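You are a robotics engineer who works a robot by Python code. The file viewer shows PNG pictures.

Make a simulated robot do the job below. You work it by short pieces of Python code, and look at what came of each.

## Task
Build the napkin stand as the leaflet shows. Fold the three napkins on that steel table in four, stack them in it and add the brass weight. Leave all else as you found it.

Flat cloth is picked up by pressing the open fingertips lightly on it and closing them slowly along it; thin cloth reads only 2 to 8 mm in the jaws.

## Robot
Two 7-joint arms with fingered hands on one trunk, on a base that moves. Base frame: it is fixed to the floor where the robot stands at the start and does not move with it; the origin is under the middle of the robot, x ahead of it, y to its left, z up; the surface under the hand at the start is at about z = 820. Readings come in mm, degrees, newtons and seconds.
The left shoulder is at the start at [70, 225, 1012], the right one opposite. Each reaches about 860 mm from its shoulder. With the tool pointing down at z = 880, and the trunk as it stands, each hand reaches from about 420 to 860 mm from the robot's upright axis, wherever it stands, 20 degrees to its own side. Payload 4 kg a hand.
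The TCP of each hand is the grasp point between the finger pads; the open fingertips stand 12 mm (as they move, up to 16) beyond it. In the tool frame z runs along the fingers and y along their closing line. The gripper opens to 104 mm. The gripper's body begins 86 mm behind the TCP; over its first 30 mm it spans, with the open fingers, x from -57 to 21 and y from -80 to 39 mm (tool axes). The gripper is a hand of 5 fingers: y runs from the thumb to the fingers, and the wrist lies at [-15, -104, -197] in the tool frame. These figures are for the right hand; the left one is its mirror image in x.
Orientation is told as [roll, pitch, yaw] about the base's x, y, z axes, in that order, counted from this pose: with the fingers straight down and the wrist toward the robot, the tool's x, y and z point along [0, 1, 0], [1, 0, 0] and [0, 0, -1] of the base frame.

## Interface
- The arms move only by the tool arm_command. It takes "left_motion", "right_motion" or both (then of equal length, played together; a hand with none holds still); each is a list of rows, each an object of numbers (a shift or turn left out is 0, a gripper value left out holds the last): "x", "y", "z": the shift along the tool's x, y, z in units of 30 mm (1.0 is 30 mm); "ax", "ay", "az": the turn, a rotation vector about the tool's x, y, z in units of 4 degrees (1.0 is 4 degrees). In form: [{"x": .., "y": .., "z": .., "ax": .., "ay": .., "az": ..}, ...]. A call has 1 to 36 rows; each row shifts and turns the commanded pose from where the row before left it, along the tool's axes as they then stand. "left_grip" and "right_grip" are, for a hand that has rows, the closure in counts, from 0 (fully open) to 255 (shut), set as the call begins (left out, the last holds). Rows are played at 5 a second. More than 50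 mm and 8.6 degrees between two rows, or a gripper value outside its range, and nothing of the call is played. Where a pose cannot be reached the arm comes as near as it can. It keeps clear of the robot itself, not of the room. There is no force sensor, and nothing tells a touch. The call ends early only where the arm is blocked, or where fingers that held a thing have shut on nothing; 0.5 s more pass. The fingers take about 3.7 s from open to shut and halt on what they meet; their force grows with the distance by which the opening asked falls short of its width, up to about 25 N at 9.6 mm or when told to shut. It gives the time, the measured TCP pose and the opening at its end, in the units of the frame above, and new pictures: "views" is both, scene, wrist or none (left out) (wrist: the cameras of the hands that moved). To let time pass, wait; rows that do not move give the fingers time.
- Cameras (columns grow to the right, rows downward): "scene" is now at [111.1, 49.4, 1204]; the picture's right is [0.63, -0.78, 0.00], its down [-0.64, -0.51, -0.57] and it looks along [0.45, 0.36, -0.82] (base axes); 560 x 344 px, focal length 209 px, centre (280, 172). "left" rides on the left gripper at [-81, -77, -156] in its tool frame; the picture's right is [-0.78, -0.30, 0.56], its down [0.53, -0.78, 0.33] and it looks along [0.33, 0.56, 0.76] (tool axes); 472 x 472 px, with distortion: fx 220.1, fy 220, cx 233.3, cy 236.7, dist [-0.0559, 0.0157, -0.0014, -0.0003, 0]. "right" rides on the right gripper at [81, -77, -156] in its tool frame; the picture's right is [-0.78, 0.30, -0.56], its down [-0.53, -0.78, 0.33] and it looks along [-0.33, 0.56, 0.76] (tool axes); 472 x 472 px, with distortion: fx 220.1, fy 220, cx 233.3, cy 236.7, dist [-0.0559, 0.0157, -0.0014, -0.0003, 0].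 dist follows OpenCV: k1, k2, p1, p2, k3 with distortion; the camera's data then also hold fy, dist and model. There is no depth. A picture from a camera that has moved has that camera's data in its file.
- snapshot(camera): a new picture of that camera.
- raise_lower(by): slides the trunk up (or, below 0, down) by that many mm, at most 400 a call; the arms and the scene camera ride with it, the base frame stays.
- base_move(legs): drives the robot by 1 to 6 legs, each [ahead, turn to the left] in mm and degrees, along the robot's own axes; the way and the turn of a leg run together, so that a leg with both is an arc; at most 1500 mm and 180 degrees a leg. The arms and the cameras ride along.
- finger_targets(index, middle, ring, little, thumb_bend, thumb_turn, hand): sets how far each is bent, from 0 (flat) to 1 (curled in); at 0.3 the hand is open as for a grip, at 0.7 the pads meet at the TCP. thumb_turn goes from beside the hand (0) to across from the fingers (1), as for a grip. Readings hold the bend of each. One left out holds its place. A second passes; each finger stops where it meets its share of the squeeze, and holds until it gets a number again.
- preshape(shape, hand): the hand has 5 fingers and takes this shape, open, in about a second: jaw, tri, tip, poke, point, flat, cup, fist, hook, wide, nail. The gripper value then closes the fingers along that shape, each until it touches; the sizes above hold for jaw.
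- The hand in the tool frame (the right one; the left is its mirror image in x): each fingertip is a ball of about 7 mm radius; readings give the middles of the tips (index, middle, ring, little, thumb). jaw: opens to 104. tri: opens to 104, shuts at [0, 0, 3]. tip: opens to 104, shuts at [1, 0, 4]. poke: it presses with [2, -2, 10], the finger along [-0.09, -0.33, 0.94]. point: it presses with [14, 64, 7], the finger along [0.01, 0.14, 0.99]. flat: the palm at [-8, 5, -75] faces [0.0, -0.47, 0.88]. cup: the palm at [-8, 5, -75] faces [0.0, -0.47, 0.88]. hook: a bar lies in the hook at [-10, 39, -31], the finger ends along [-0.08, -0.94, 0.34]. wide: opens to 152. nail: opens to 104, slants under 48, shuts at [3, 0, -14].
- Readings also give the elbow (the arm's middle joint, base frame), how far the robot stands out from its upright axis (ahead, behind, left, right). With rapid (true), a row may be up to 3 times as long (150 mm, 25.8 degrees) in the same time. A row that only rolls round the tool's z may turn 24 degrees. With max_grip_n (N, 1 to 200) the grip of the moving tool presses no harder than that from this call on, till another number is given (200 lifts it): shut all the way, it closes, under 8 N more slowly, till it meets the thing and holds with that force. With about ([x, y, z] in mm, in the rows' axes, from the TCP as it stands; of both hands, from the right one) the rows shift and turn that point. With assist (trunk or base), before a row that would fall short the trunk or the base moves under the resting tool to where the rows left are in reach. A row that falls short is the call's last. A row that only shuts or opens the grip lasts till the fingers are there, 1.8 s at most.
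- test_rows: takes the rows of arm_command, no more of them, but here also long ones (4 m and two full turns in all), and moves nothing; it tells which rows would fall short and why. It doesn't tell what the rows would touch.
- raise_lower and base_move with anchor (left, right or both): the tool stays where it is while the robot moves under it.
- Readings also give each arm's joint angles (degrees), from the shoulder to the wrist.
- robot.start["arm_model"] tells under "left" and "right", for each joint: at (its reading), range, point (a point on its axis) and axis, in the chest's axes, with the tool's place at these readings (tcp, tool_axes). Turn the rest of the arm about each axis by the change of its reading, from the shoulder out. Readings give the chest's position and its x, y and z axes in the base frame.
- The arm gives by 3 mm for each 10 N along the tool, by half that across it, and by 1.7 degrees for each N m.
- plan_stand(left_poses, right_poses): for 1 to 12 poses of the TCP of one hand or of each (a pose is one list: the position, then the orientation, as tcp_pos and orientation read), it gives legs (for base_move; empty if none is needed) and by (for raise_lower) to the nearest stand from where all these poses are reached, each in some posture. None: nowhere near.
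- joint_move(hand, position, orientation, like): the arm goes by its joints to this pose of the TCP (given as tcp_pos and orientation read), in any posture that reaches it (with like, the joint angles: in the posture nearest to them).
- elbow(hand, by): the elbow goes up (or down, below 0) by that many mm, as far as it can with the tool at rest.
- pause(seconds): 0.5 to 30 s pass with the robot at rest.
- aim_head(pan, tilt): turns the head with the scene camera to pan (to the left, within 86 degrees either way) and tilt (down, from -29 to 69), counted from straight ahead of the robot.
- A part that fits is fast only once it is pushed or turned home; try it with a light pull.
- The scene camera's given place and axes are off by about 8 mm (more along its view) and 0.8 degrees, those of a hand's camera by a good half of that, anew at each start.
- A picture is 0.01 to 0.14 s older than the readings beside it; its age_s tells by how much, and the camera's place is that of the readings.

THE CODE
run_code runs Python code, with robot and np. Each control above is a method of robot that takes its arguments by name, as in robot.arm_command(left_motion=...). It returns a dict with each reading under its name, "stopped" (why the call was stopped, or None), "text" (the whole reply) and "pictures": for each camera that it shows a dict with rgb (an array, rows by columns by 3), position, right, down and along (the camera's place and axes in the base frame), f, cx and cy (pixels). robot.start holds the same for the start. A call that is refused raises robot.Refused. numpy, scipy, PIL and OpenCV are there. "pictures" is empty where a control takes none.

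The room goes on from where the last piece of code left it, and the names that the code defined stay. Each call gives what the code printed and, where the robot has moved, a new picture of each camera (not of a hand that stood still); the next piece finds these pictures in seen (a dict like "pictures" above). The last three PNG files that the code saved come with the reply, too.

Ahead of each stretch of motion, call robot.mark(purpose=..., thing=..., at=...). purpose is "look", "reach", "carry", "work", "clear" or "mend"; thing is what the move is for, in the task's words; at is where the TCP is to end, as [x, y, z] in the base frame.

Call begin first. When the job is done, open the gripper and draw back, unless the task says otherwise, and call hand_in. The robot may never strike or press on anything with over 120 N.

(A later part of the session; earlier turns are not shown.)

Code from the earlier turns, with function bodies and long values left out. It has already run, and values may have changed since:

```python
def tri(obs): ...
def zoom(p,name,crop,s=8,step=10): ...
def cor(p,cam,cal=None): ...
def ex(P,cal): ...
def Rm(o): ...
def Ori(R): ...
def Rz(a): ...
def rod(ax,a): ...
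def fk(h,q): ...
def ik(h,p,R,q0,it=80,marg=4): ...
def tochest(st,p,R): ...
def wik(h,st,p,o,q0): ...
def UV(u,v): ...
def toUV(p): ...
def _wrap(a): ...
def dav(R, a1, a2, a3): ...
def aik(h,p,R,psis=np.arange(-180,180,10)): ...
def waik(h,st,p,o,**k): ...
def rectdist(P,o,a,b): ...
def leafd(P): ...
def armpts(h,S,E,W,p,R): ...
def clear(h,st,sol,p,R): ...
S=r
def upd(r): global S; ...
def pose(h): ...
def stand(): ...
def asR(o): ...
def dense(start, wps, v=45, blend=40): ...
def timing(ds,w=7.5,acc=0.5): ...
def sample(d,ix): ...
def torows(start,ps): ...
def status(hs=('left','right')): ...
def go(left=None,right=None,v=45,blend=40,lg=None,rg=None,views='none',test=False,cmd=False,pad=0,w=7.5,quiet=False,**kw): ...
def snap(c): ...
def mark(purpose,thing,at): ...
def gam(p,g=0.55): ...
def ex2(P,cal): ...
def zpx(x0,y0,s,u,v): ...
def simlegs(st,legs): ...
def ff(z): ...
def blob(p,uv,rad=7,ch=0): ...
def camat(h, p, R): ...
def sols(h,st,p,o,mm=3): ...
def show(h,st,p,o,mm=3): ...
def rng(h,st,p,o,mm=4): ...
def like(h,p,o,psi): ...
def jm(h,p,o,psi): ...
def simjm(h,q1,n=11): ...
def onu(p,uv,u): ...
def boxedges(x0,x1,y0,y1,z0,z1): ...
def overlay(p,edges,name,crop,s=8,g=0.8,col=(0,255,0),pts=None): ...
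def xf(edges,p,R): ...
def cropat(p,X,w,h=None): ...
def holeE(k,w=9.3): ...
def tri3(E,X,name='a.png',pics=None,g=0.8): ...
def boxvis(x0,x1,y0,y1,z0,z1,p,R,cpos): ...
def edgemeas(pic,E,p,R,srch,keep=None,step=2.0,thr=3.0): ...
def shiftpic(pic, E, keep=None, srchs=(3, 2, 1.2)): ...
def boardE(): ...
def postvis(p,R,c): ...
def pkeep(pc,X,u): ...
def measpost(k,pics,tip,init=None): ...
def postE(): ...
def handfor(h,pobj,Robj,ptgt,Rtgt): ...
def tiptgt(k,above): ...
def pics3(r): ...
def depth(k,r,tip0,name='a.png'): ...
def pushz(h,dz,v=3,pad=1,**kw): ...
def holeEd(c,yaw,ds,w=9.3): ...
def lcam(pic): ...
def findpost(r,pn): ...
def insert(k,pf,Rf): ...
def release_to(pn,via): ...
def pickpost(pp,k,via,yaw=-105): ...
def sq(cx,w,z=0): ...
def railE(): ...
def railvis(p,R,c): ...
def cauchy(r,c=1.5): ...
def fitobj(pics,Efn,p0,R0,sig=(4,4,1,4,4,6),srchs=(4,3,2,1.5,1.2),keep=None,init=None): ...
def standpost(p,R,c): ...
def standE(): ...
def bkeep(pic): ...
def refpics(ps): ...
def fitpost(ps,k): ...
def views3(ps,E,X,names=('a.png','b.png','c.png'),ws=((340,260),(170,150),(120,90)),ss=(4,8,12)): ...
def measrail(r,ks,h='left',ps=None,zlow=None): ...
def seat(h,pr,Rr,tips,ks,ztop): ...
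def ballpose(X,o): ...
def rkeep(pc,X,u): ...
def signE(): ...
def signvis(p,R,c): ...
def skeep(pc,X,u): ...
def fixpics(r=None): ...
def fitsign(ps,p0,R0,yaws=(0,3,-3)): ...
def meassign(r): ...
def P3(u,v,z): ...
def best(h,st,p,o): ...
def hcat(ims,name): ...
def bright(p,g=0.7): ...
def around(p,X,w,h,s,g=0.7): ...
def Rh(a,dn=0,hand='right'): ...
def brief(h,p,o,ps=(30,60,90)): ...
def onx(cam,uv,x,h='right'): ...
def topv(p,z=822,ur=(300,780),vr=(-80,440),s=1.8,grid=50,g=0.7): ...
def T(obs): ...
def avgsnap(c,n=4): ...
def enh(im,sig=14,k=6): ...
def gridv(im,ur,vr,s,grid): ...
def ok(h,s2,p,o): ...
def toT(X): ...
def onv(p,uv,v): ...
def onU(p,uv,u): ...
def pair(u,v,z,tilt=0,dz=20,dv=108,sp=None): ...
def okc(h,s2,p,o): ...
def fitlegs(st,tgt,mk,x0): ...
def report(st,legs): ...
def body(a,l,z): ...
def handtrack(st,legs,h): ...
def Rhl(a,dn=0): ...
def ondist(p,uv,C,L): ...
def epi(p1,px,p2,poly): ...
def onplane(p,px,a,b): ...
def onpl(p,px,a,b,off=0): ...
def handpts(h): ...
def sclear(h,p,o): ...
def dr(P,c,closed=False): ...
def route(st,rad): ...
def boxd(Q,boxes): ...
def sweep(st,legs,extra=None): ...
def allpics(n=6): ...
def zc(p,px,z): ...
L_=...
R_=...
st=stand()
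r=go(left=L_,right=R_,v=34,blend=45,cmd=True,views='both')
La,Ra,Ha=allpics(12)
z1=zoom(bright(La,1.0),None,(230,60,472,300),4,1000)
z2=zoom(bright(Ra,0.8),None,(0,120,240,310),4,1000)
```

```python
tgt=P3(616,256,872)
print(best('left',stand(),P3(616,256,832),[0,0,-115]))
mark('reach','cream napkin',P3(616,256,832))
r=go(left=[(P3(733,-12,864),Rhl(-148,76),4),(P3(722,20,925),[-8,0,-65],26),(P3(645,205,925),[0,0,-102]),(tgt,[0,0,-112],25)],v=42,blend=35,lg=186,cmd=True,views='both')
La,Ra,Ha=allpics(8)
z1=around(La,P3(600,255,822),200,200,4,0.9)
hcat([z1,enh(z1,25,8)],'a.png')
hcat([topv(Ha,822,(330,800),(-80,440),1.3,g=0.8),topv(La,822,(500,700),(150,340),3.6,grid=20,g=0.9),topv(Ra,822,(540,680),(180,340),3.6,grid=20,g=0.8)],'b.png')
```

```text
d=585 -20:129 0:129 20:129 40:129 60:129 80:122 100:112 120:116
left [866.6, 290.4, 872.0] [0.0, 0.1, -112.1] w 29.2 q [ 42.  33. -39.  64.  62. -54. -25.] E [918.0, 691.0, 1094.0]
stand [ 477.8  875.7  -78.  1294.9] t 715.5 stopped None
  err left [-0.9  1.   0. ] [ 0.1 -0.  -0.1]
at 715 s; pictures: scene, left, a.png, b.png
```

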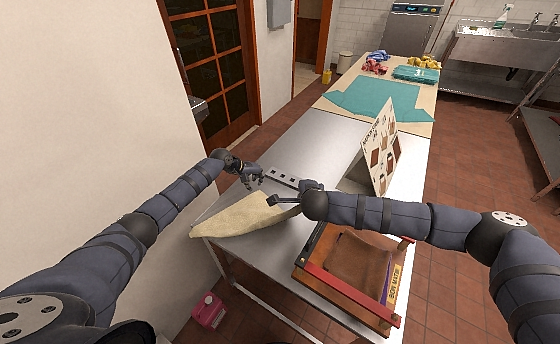

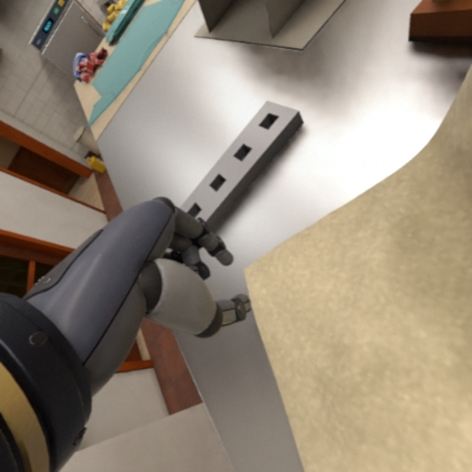

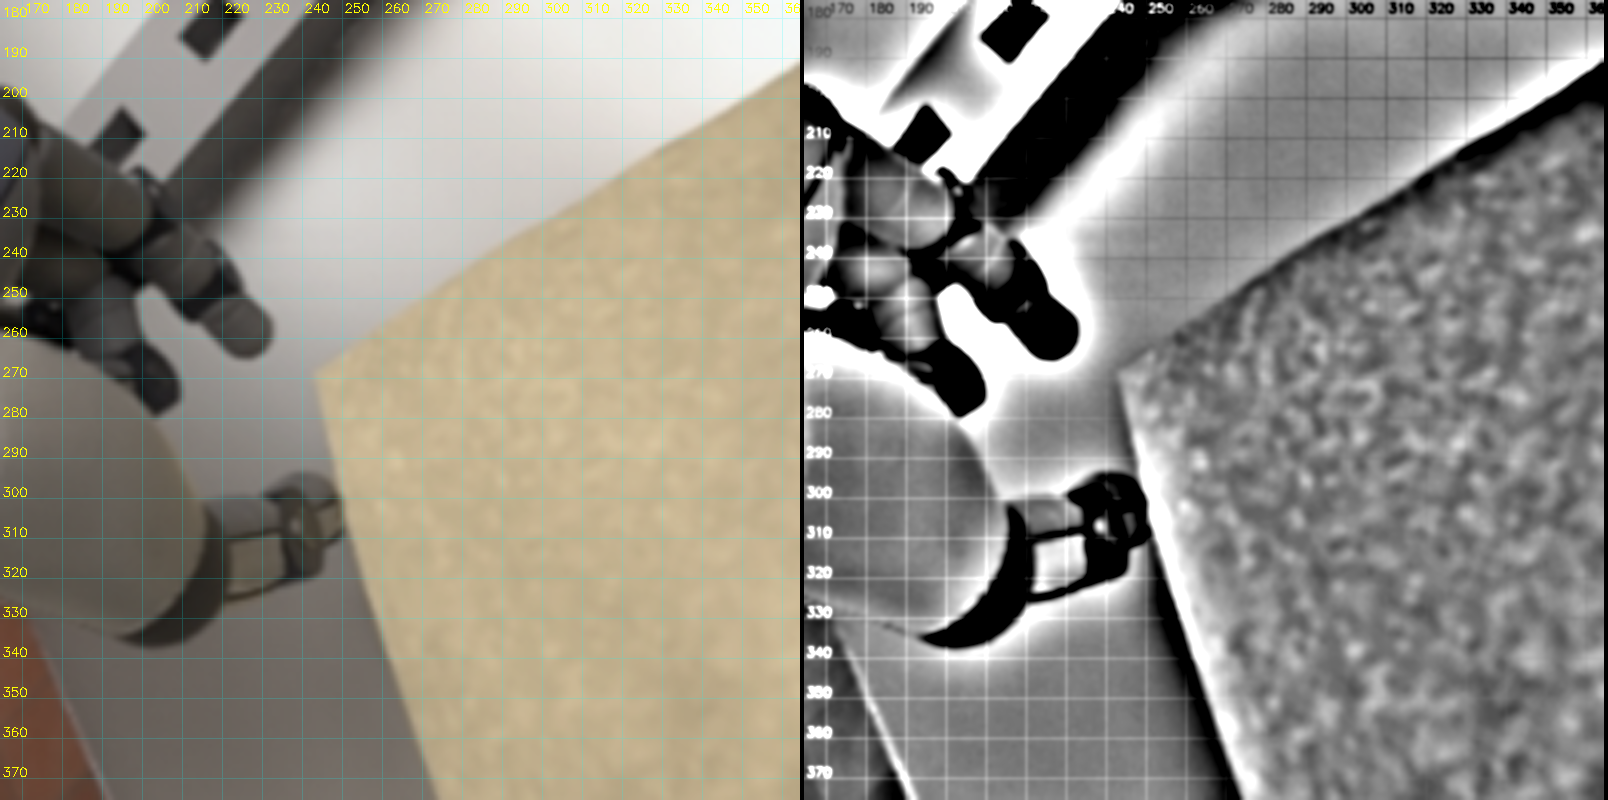

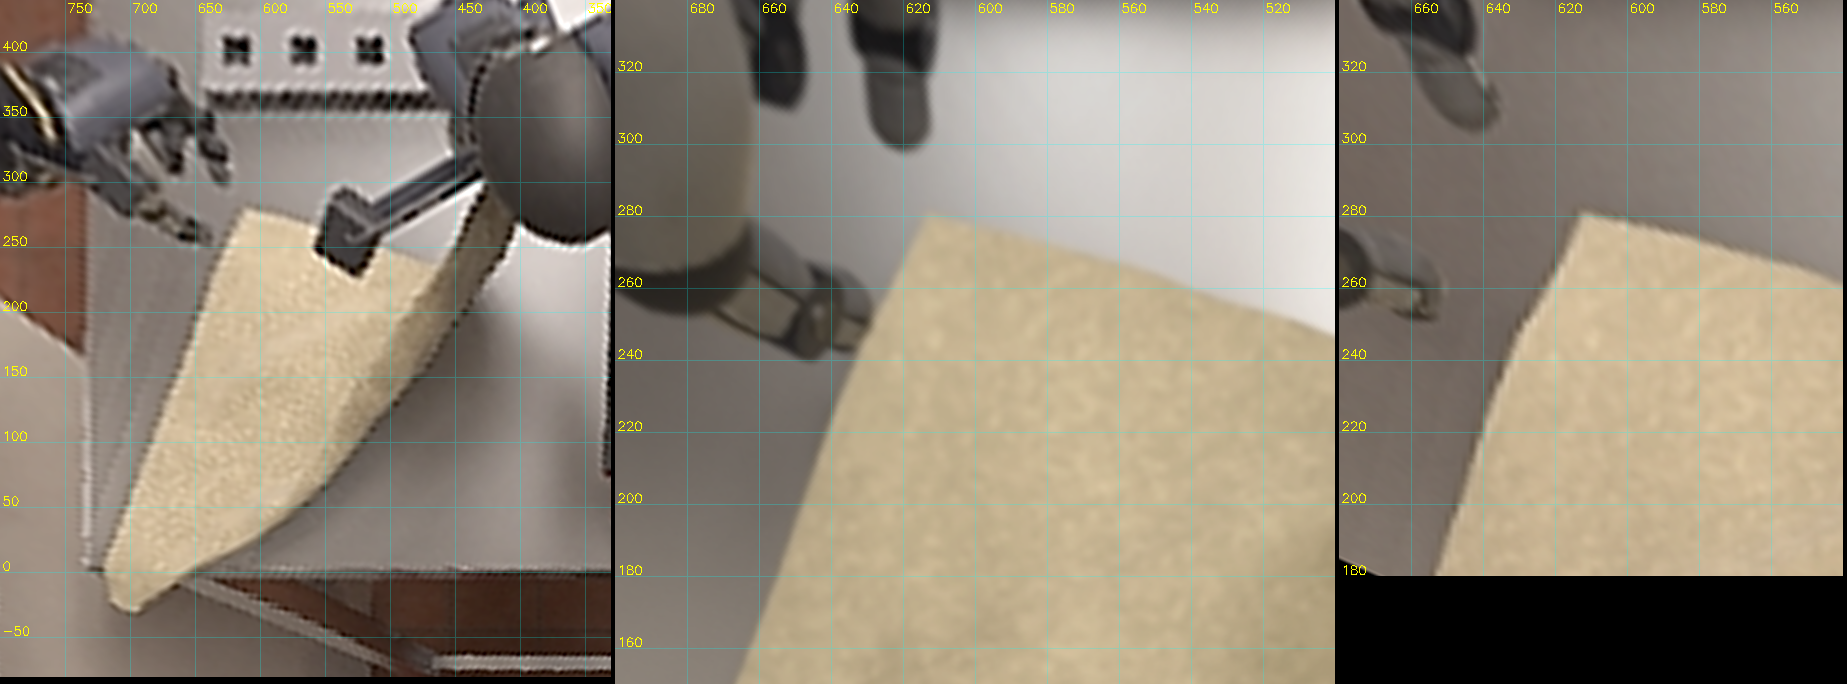

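```python
tgt=P3(615,255.3,831.8); o=[0,-2,-117.6]
r=go(left=[(P3(615,255.3,846),o,12),(tgt,o,7)],v=12,blend=5,cmd=True,views='wrist')
L1=cor(r['pictures']['left'],'left')
print(np.round(toT(pose('left')[0]),1),S['left_fingertips'])
mark('work','cream napkin',tgt)
r=upd(robot.arm_command(left_motion=[{'x':0}]*6,left_grip=255,max_grip_n=11,views='both')); status(('left',))
Lc,Rc,Hc=fixpics(r)
hcat([around(L1,tgt,100,100,6,0.8),around(Lc,tgt,100,100,6,0.8),around(Rc,tgt,70,70,8,0.7)],'a.png')
```

```text
left [866.4, 290.5, 834.6] [-0.2, -2.1, -117.3] w 29.4 q [ 41.  30. -38.  56.  69. -50. -40.] E [903.0, 687.0, 1084.0]
stand [ 477.4  876.   -78.  1295. ] t 716.8 stopped None
  err left [-0.1  0.3  2.8] [0.  0.2 0.3]
[614.8 255.  834.6] [[-0.1, 22.0, 4.0], [9.0, -4.0, -46.8], [24.8, -7.2, -55.8], [36.0, -8.4, -62.1], [0.3, -21.6, 2.8]]
left [866.1, 290.6, 834.2] [-0.1, -2.1, -117.3] w 0.0 q [ 41.  30. -38.  56.  69. -50. -40.] E [903.0, 687.0, 1084.0]
stand [ 477.3  876.   -78.  1294.9] t 723.0 stopped None
at 724 s; pictures: scene, left, a.png
```

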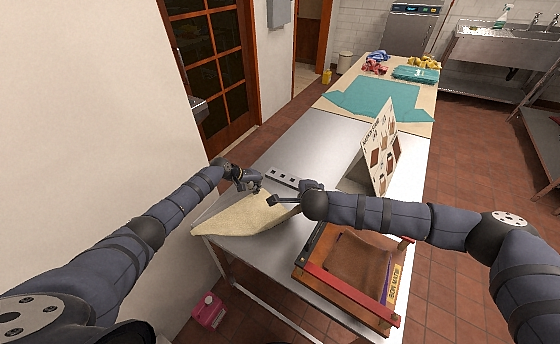

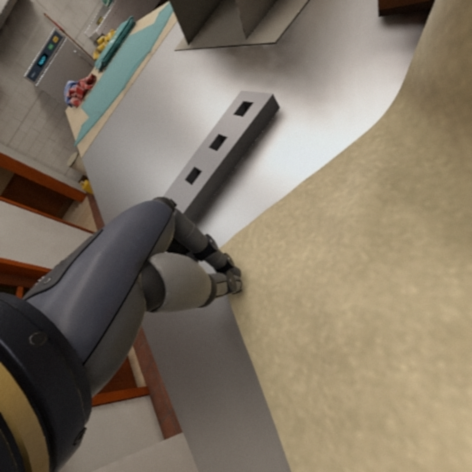

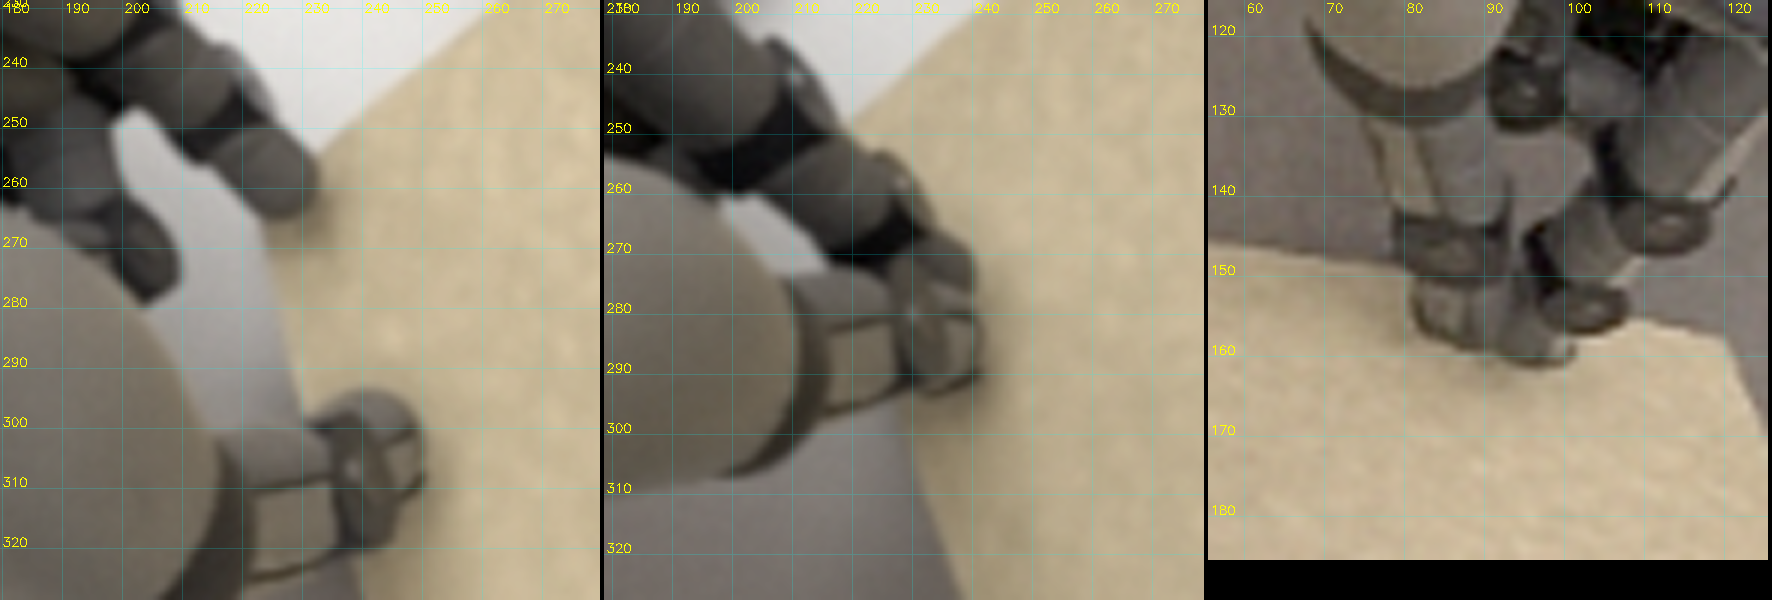

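```python
mark('mend','cream napkin',P3(608,270,832))
r=go(left=[(P3(615,255.3,846),o,6),(P3(609,270,856),[0,0,-117.6],5)],v=6,blend=3,cmd=True,lg=186,views='wrist')
La,Ra,Ha=allpics(12)
t1=topv(La,822,(560,680),(200,330),6,grid=10,g=1.0); t2=topv(Ra,822,(560,680),(200,330),6,grid=10,g=0.9)
hcat([t1,t2],'a.png')
hcat([enh(topv(La,822,(560,680),(200,330),6,grid=0,g=1.0),30,8),enh(topv(Ra,822,(560,680),(200,330),6,grid=0,g=0.9),30,8)],'b.png')
```

```text
left [859.1, 276.3, 855.8] [0.1, 0.0, -117.6] w 31.3 q [ 45.  28. -40.  55.  66. -53. -37.] E [900.0, 669.0, 1095.0]
stand [ 477.7  875.5  -78.  1294.9] t 727.3 stopped None
  err left [-0.3  0.3 -0.2] [-0.  -0.1  0. ]
at 727 s; pictures: scene, left, a.png, b.png
```

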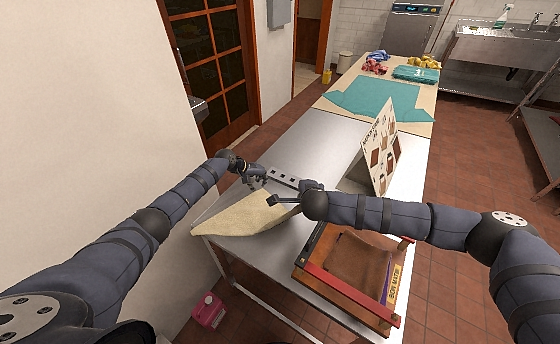

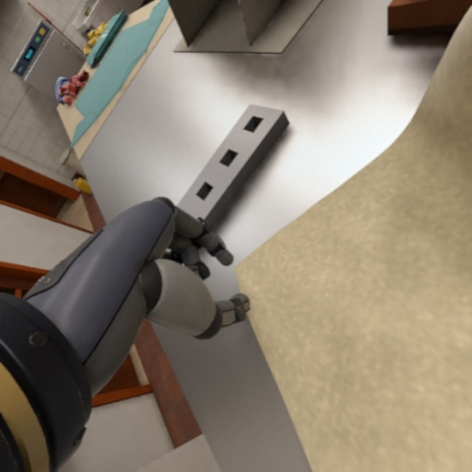

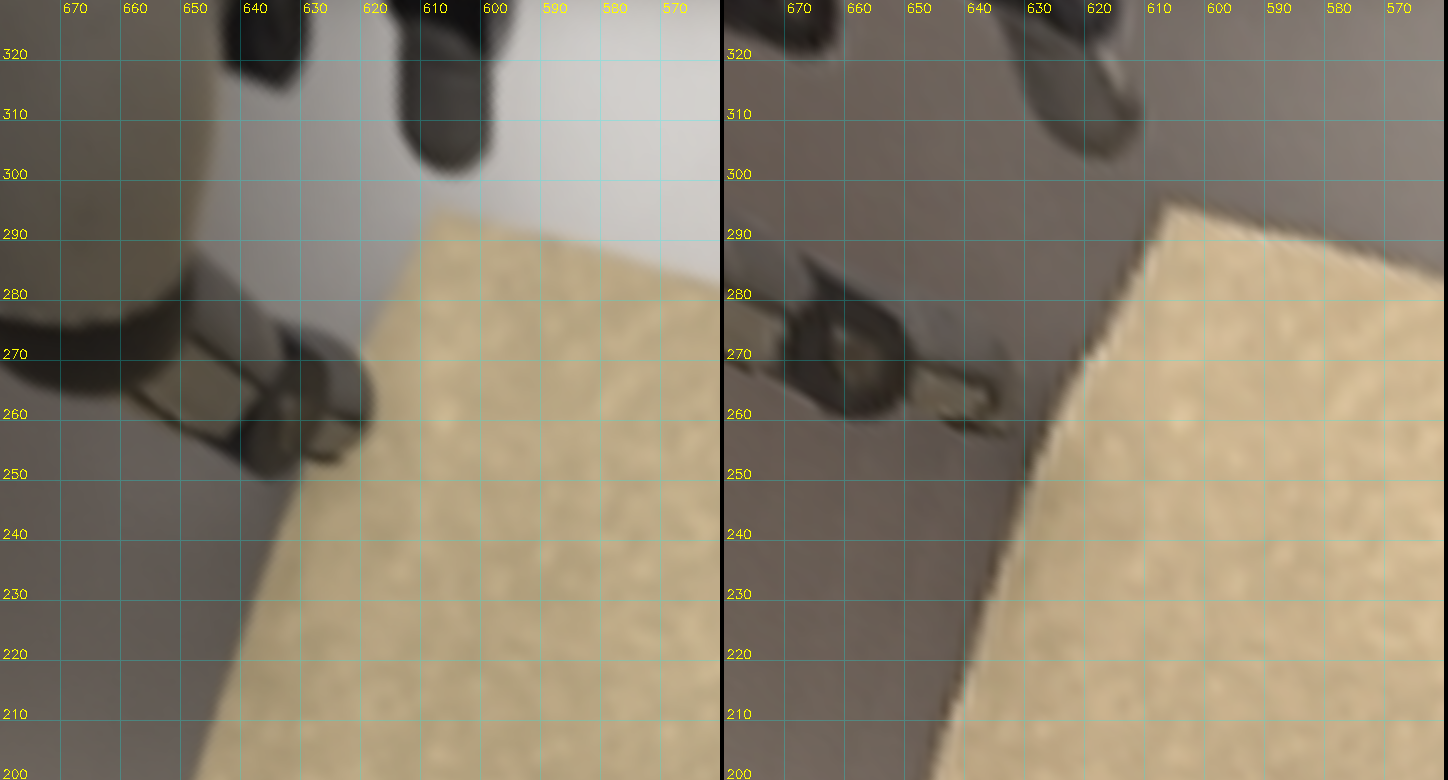

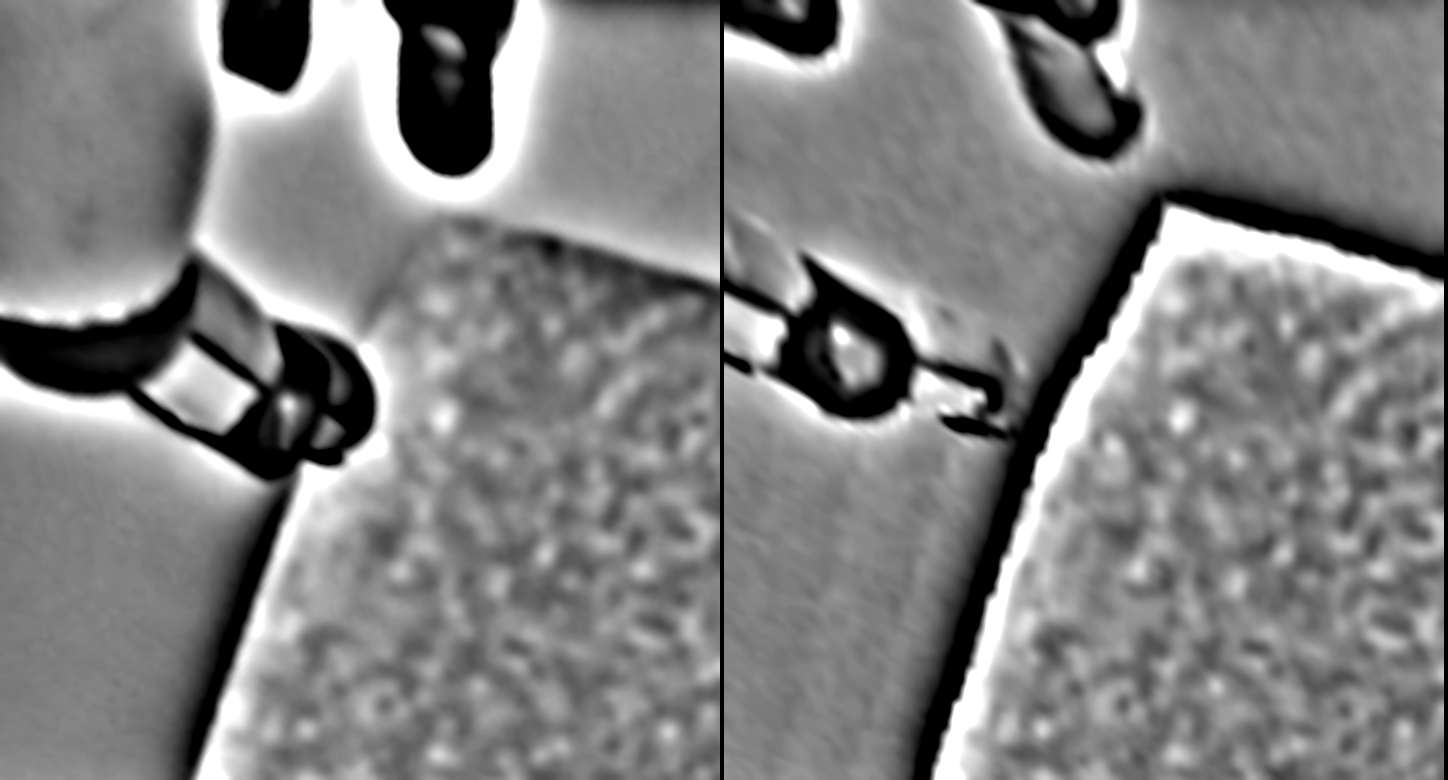

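```python
tgt=P3(610,268,831.5); o=[0,1.2,-117.6]
r=go(left=[(P3(610,268,845),o,8),(tgt,o,6)],v=8,blend=3,cmd=True,views='wrist')
L1=cor(r['pictures']['left'],'left')
print(np.round(toT(pose('left')[0]),1),S['left_fingertips'])
r=upd(robot.arm_command(left_motion=[{'x':0}]*6,left_grip=255,max_grip_n=11,views='both')); status(('left',))
Lc,Rc,Hc=fixpics(r)
hcat([around(L1,tgt,100,100,6,0.8),around(Lc,tgt,100,100,6,0.8),around(Rc,tgt,70,70,8,0.7)],'a.png')
```

```text
left [860.2, 277.8, 833.4] [-0.1, 1.0, -117.7] w 31.6 q [ 45.  26. -40.  50.  67. -52. -40.] E [890.0, 663.0, 1092.0]
stand [ 477.4  875.8  -78.  1295. ] t 728.5 stopped None
  err left [-0.3 -0.1  1.9] [-0.1  0.2 -0.1]
[609.7 268.2 833.4] [[-0.1, 20.9, 3.2], [9.1, -2.5, -46.9], [24.7, -6.2, -54.8], [35.8, -7.8, -62.7], [0.4, -22.8, 3.4]]
left [860.5, 278.2, 832.5] [-0.1, 1.2, -117.6] w 8.6 q [ 45.  26. -40.  50.  67. -52. -40.] E [890.0, 663.0, 1092.0]
stand [ 477.5  875.7  -78.  1294.9] t 730.4 stopped None
at 731 s; pictures: scene, left, a.png
```

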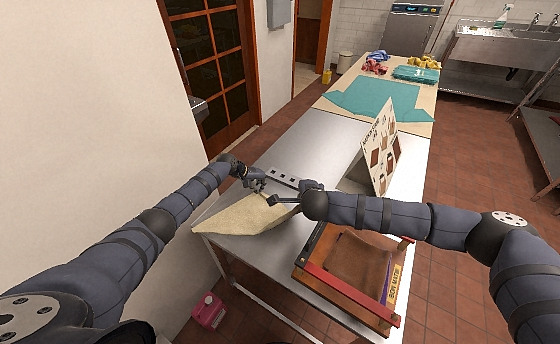

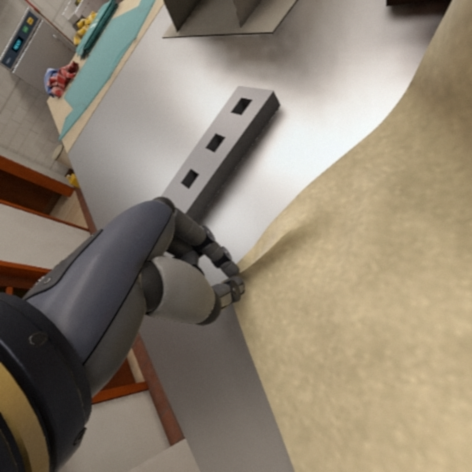

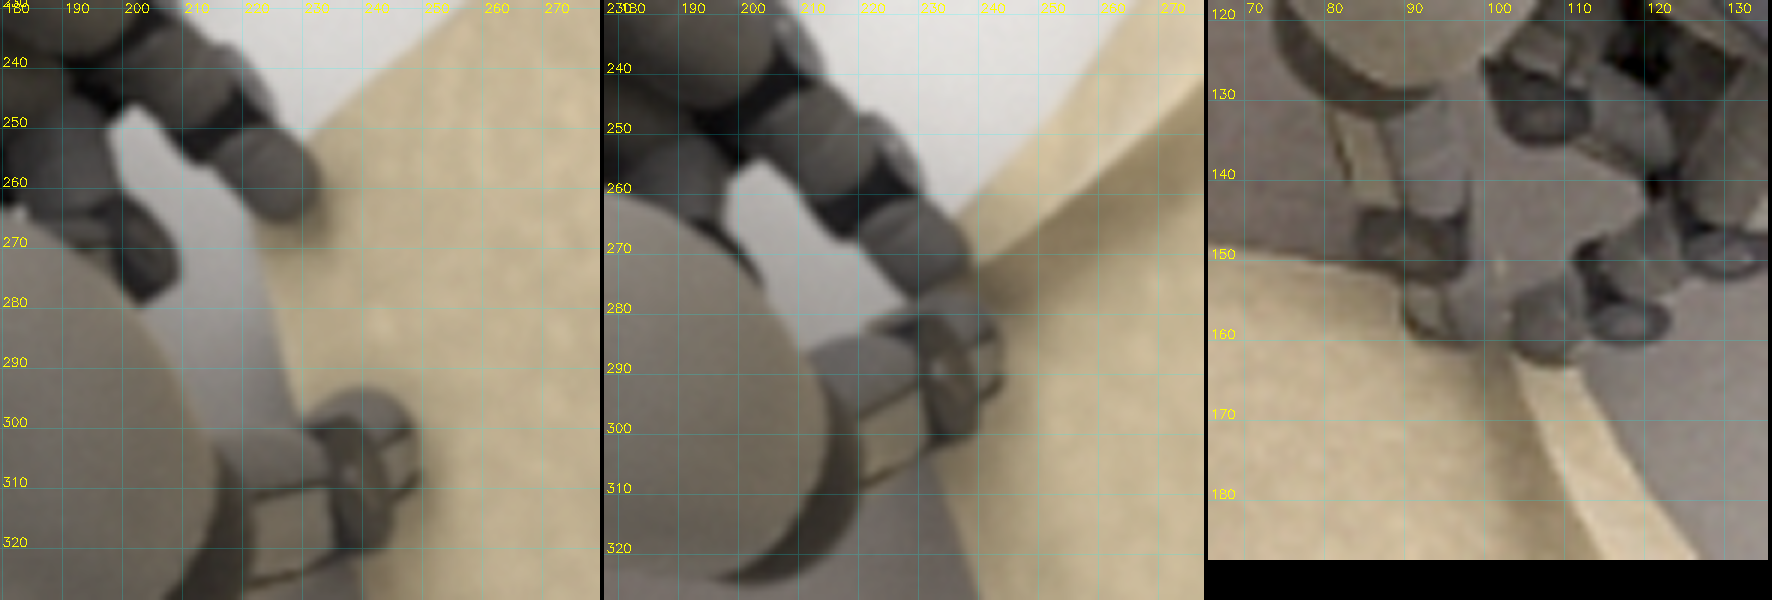

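```python
L_=[(P3(612,268,860),[0,1,-117],10),(P3(640,258,930),[0,0,-113],22),(P3(697,175,1115),[-3,-3,-108]),(P3(708,25,1190),[-5,-5,-106])]
R_=[(P3(385,218,965),[0,-10,-68],10),(P3(388,215,1000),[2,-9,-68],22),(P3(396,165,1125),[6,-5,-66]),(P3(398,25,1190),[8,-3,-64])]
mark('work','cream napkin',L_[-1][0])
r=go(left=L_,right=R_,v=30,blend=50,cmd=True,views='both',pad=4,lg=255,rg=255,max_grip_n=11)
if r:
    La,Ra,Ha=allpics(4)
    hcat([zoom(bright(Ha,0.7),None,(140,100,400,344),3,20),zoom(bright(La,0.7),None,(150,100,472,422),2.2,40)],'a.png')
    hcat([zoom(bright(Ra,0.7),None,(40,0,300,360),2.6,20)],'b.png')
```

```text
left [978.3, 512.2, 1189.9] [-5.2, -4.9, -105.8] w 6.8 q [ 28. 100. -21. 107. 117. -55. -18.] E [1030.0, 929.0, 1348.0]
right [668.5, 537.3, 1189.6] [8.1, -2.8, -64.1] w 4.6 q [ 98.   5. -80. 122.  62. -96. 102.] E [331.0, 439.0, 1346.0]
stand [ 478.1  875.3  -78.  1295.6] t 735.8 stopped None
  err left [ 0.6 -0.1 -0.1] [0.2 0.2 0.2]
  err right [-0.2  0.1 -0.4] [ 0.2 -0.  -0.1]
at 738 s; pictures: scene, right, left, a.png, b.png
```

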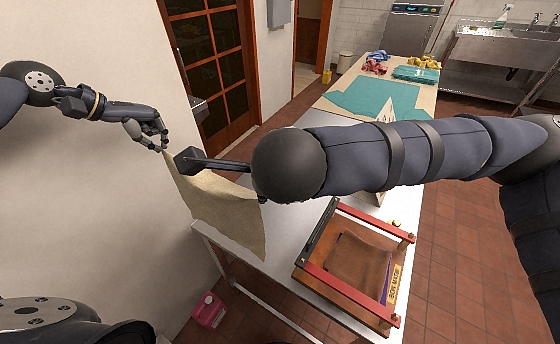

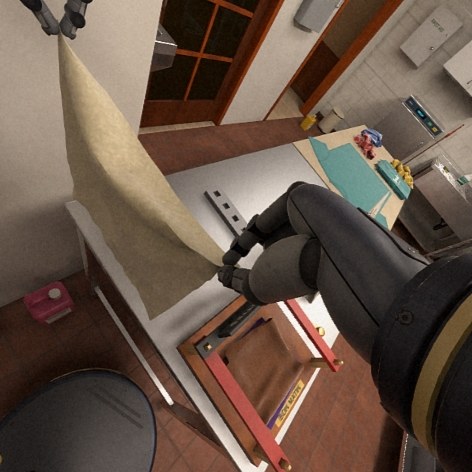

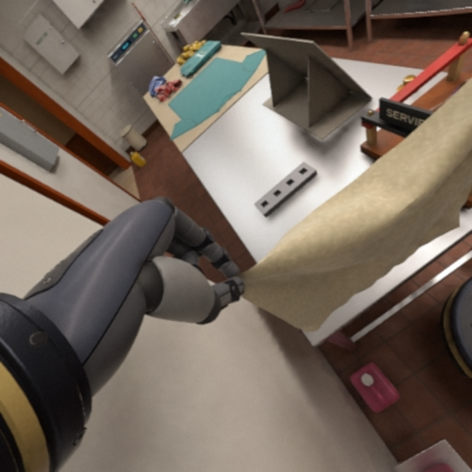

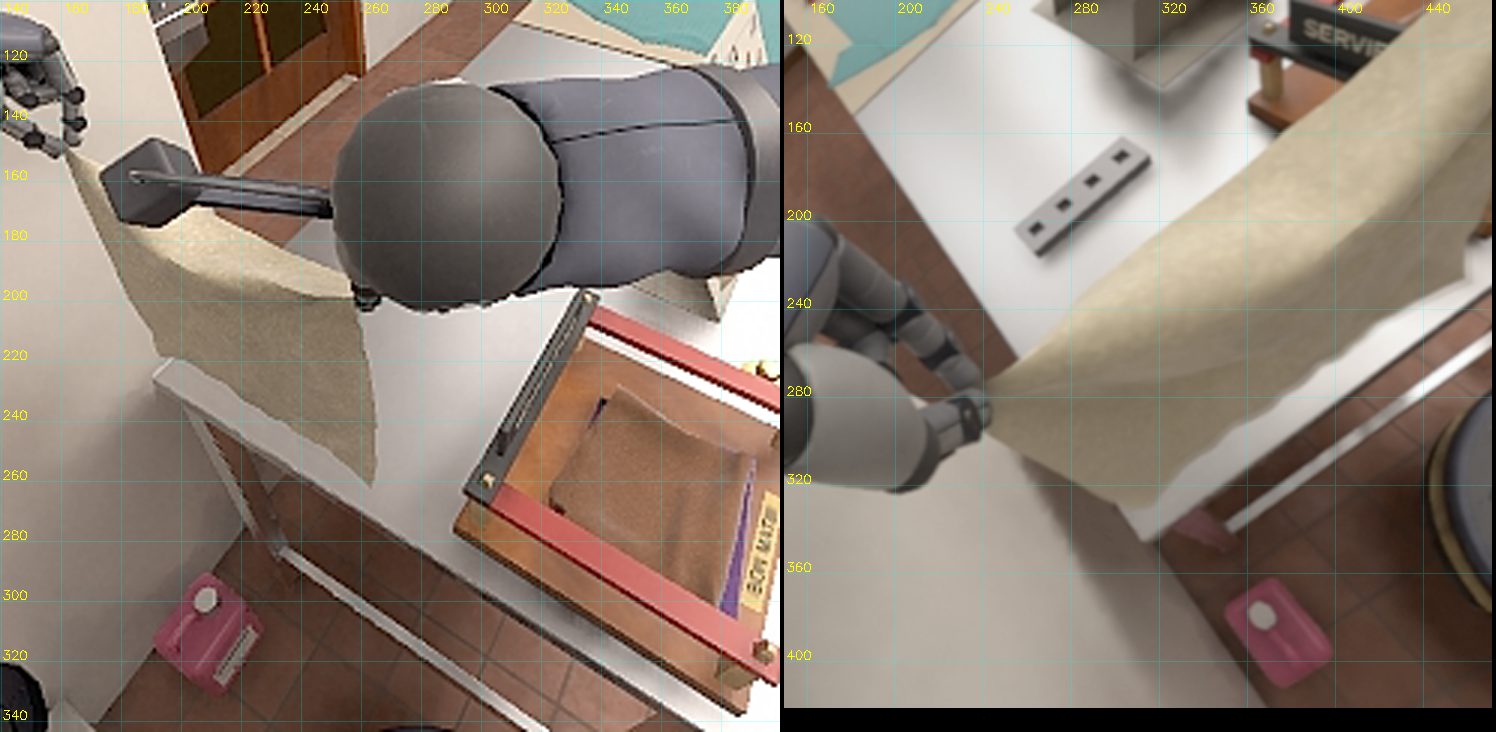

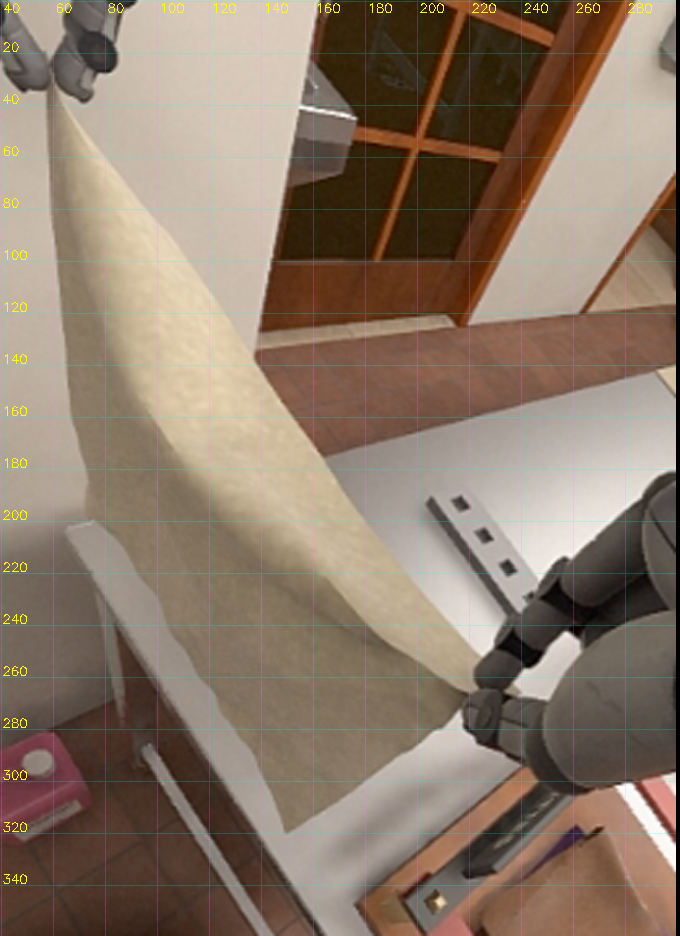

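```python
La,Ra,Ha=allpics(6)
hcat([zoom(bright(Ra,0.7),None,(50,170,250,330),4,10),zoom(bright(La,0.7),None,(270,190,472,345),4,10)],'a.png')
b1=T([(La,(458,227)),(Ra,(150,319)),(Ha,(264,262))]); b2=T([(La,(313,331)),(Ra,(73,198)),(Ha,(192,218))]); print(np.linalg.norm(b1-b2))
polyL=[(240,272),(300,220),(330,195),(360,170),(420,122),(470,78)]
for px in [(110,100),(140,140),(170,182),(200,222)]:
    s,q,X_=epi(Ra,px,La,polyL); print(px,round(s,2),q.round(1),np.round(toT(X_),1))
hcat([zoom(bright(Ha,0.7),None,(150,135,275,270),6,10)],'b.png')
```

```text
u,v,z [404.5   7.4] 890.0 [[-1.79, -1.13], [0.07, 0.88], [-0.79, 0.47]]
u,v,z [713.6  14.6] 871.0 [[0.19, 0.02], [-0.31, -1.03], [0.38, 0.39]]
309.69889417799203
(110, 100) 0.04 [277.5 239.5] [ 654.4   54.5 1142.6]
(140, 140) 0.0 [351.  177.5] [ 565.7   41.5 1163.9]
(170, 182) 0.0 [440.  104.4] [ 491.9   25.1 1187.5]
(200, 222) 0.32 [470.  78.] [ 448.8   34.7 1174.9]
at 738 s; pictures: a.png, b.png
```

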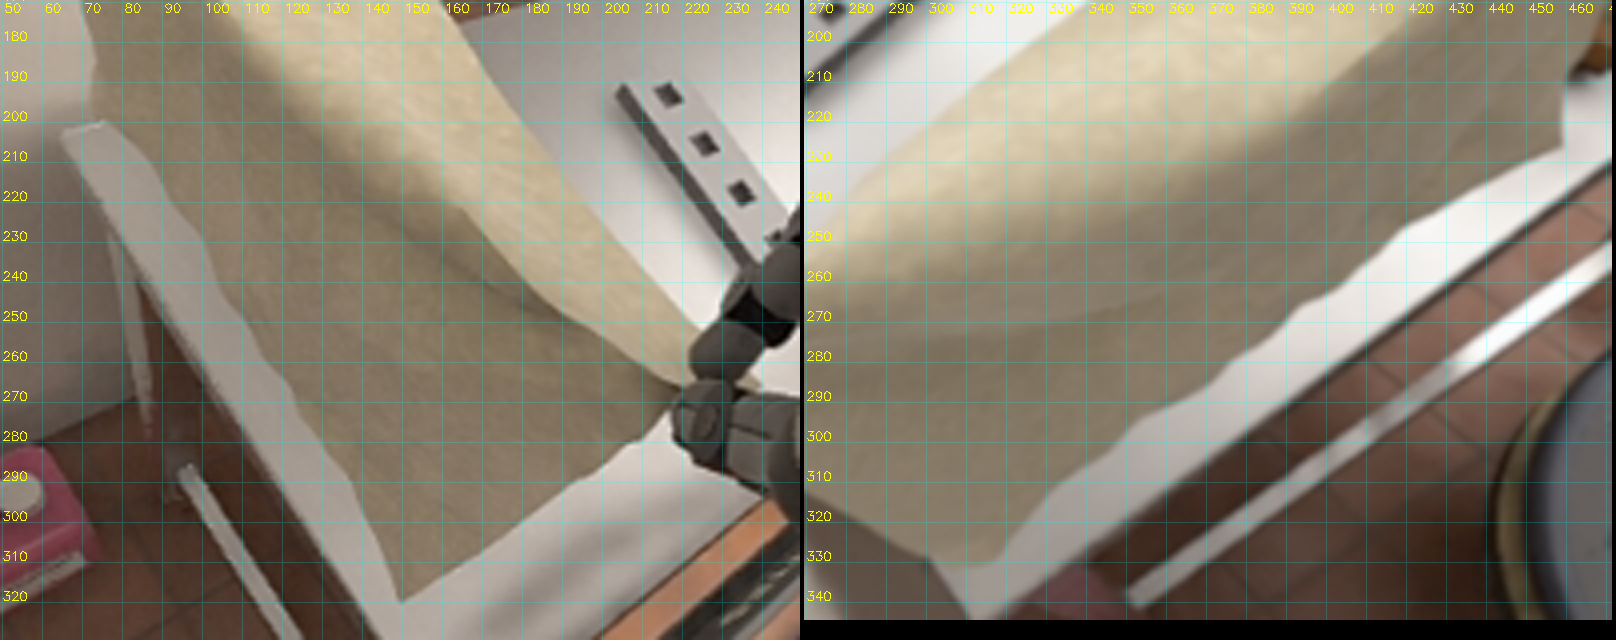

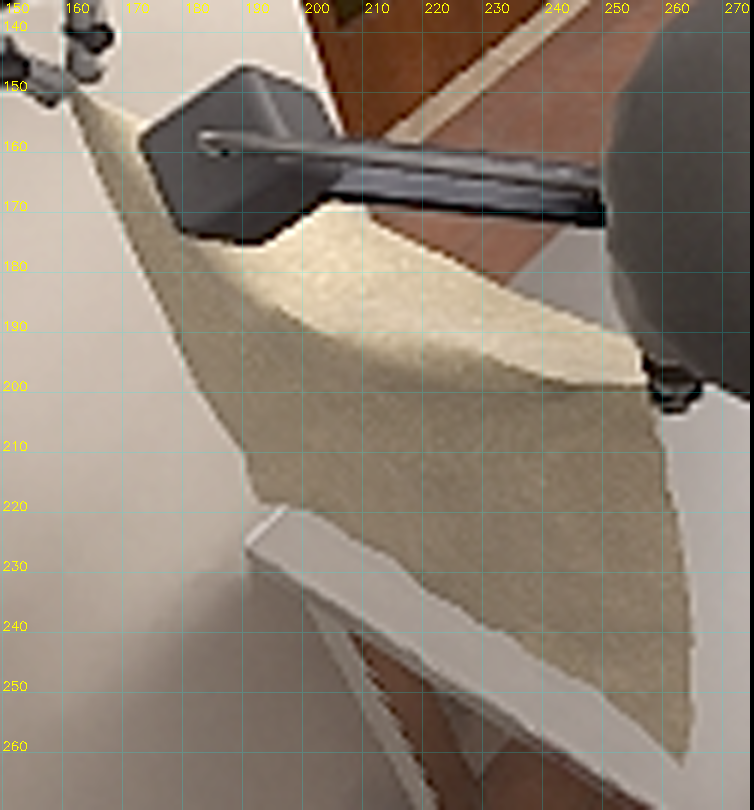

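```python
L_=[(P3(709,250,1188),[-4,-8,-102]),(P3(709,210,1146),[-3,-8,-102],24),(P3(709,100,1038),[-2,-8,-102],26),(P3(709,-5,948),[0,-10,-102],26)]
R_=[(P3(396,250,1174),[6,-8,-72]),(P3(396,210,1132),[5,-8,-72],24),(P3(396,100,1024),[3,-8,-74],26),(P3(396,0,936),[0,-10,-76],26)]
st=stand()
for a,b in zip(L_,R_): print(best('left',st,a[0],a[1]),round(sclear('right',b[0],b[1])))
for o in ([0,0,-76],[0,0,-86],[-5,0,-86],[-5,-8,-86],[-5,8,-86]): print(o,[round(sclear('right',P3(396,v,z),o)) for v,z in ((60,975),(130,930),(175,870),(195,835))],best('right',st,P3(396,195,835),o))
mark('work','cream napkin',L_[-1][0])
r=go(left=L_,right=R_,v=30,blend=30,cmd=True,views='both')
if r:
    La,Ra,Ha=allpics(4); print(np.round(toT(np.array(S['right_elbow']))),np.round(toT(np.array(S['left_elbow']))))
    hcat([topv(Ha,822,(330,800),(-80,380),1.3,g=0.8),topv(La,822,(330,800),(-80,380),1.3),topv(Ra,822,(330,800),(-80,380),1.3)],'a.png')
```

```text
d=542 -20:41 0:41 20:41 40:41 60:41 80:41 100:41 120:41 194
d=505 -20:45 0:45 20:45 40:45 60:45 80:37 100:40 156
d=432 -20:48 0:48 20:48 40:48 60:48 80:42 100:30 83
d=399 -20:54 0:54 20:54 40:54 60:54 80:54 100:54 120:41 49
[0, 0, -76] [56, 37, 20, 11] d=521 -10 10 30 50 70 90 110 130
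[0, 0, -86] [52, 33, 25, 20] d=530 -10 10 30 50 70 90 110 130
[-5, 0, -86] [59, 39, 31, 30] d=541 0 20 40 60 80 100 120
[-5, -8, -86] [60, 37, 30, 27] d=534 -10 10 30 50 70 90 110 130
[-5, 8, -86] [55, 40, 33, 32] d=552 0 20 40 60 80 100 120
left [980.8, 541.9, 948.0] [0.1, -9.7, -102.1] w 6.8 q [  4.  97. -43. 110. 122.  -5. -42.] E [1037.0, 910.0, 1325.0]
right [667.4, 562.3, 936.2] [-0.1, -9.7, -75.8] w 4.6 q [  62.   -6. -108.  110.   17. -109.  113.] E [384.0, 491.0, 1138.0]
stand [ 477.6  875.   -78.  1294.6] t 742.5 stopped None
  err left [-0.3 -0.2  0. ] [ 0.3 -0.2 -0.1]
  err right [-1.3  0.1  0.2] [0.3 0.2 0.2]
[ 118.   94. 1138.] [ 735. -376. 1325.]
at 743 s; pictures: scene, right, left, a.png
```

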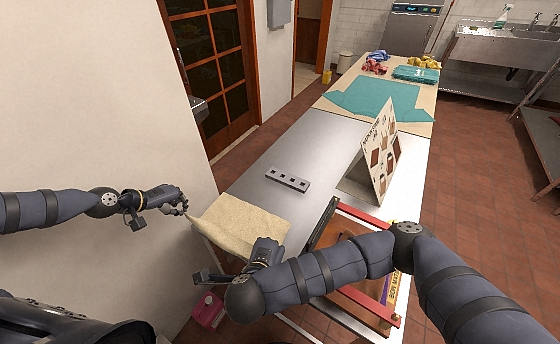

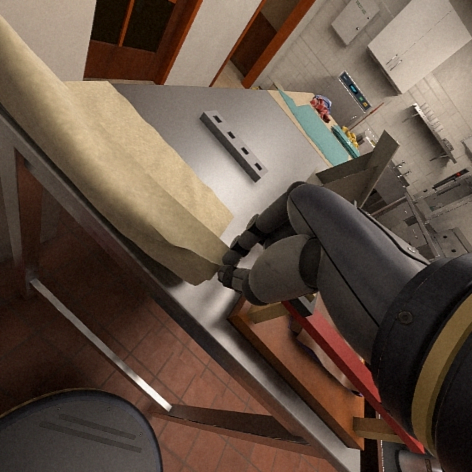

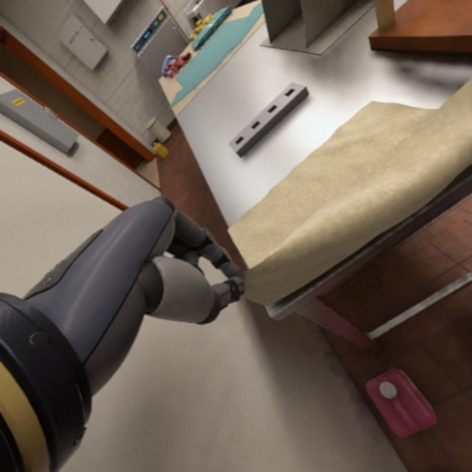

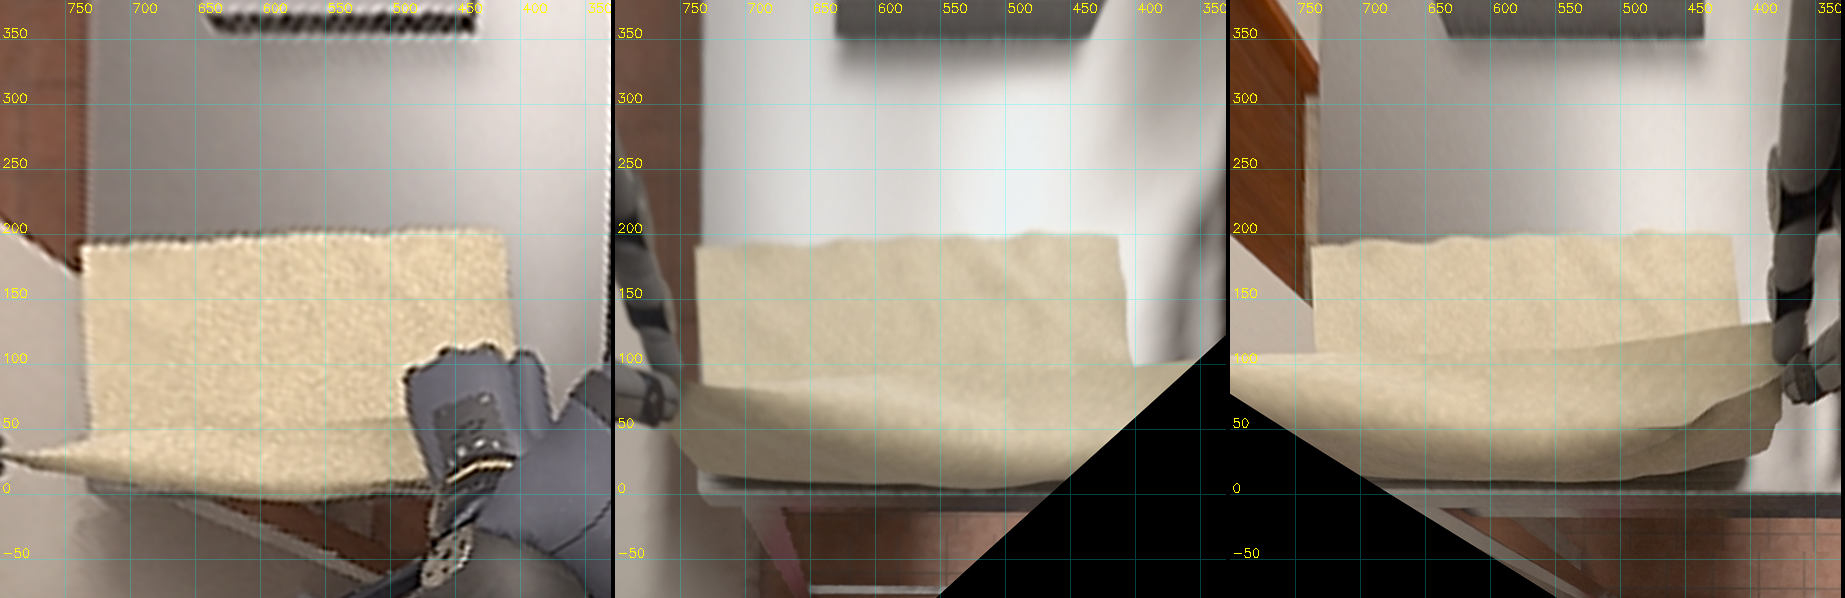

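```python
L_=[(P3(716,35,984),[0,-6,-100]),(P3(722,100,935),[0,-3,-99]),(P3(726,148,872),[0,0,-98])]
R_=[(P3(403,42,966),[-2,-6,-80]),(P3(410,105,922),[-3,-3,-84]),(P3(414,150,868),[-3,0,-88])]
for a,b in zip(L_,R_): print(best('left',st,a[0],a[1]),round(sclear('right',b[0],b[1])))
mark('work','cream napkin',L_[-1][0])
r=go(left=L_,right=R_,v=22,blend=30,cmd=True,views='both')
if r:
    La,Ra,Ha=allpics(4); print(np.round(toT(np.array(S['right_elbow']))),np.round(toT(np.array(S['left_elbow']))))
    hcat([topv(Ha,822,(350,800),(-40,300),1.35,g=0.8),topv(La,822,(350,800),(-40,300),1.35),topv(Ra,822,(350,800),(-40,300),1.35)],'a.png')
```

```text
d=406 -20:53 0:53 20:53 40:53 60:53 80:53 100:42 56
d=464 -20:50 0:50 20:50 40:50 60:50 80:50 100:33 120:30 50
d=525 -20:47 0:47 20:47 40:47 60:47 80:47 100:47 120:44 47
left [985.5, 388.2, 871.8] [-0.1, -0.3, -98.1] w 6.8 q [ 28.  52. -34.  77.  67. -47. -15.] E [984.0, 796.0, 1117.0]
right [674.3, 412.2, 868.2] [-3.0, 0.0, -88.0] w 4.6 q [ 57.  -2. -93.  80.  21. -90.  96.] E [359.0, 498.0, 1114.0]
stand [ 478.   875.7  -78.  1294.9] t 746.0 stopped None
  err left [-0.3 -0.1 -0.2] [-0.3  0.1 -0.1]
  err right [-0.3  0.9  0.2] [-0. -0. -0.]
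[  92.   89. 1114.] [ 692. -258. 1117.]
at 746 s; pictures: scene, right, left, a.png
```

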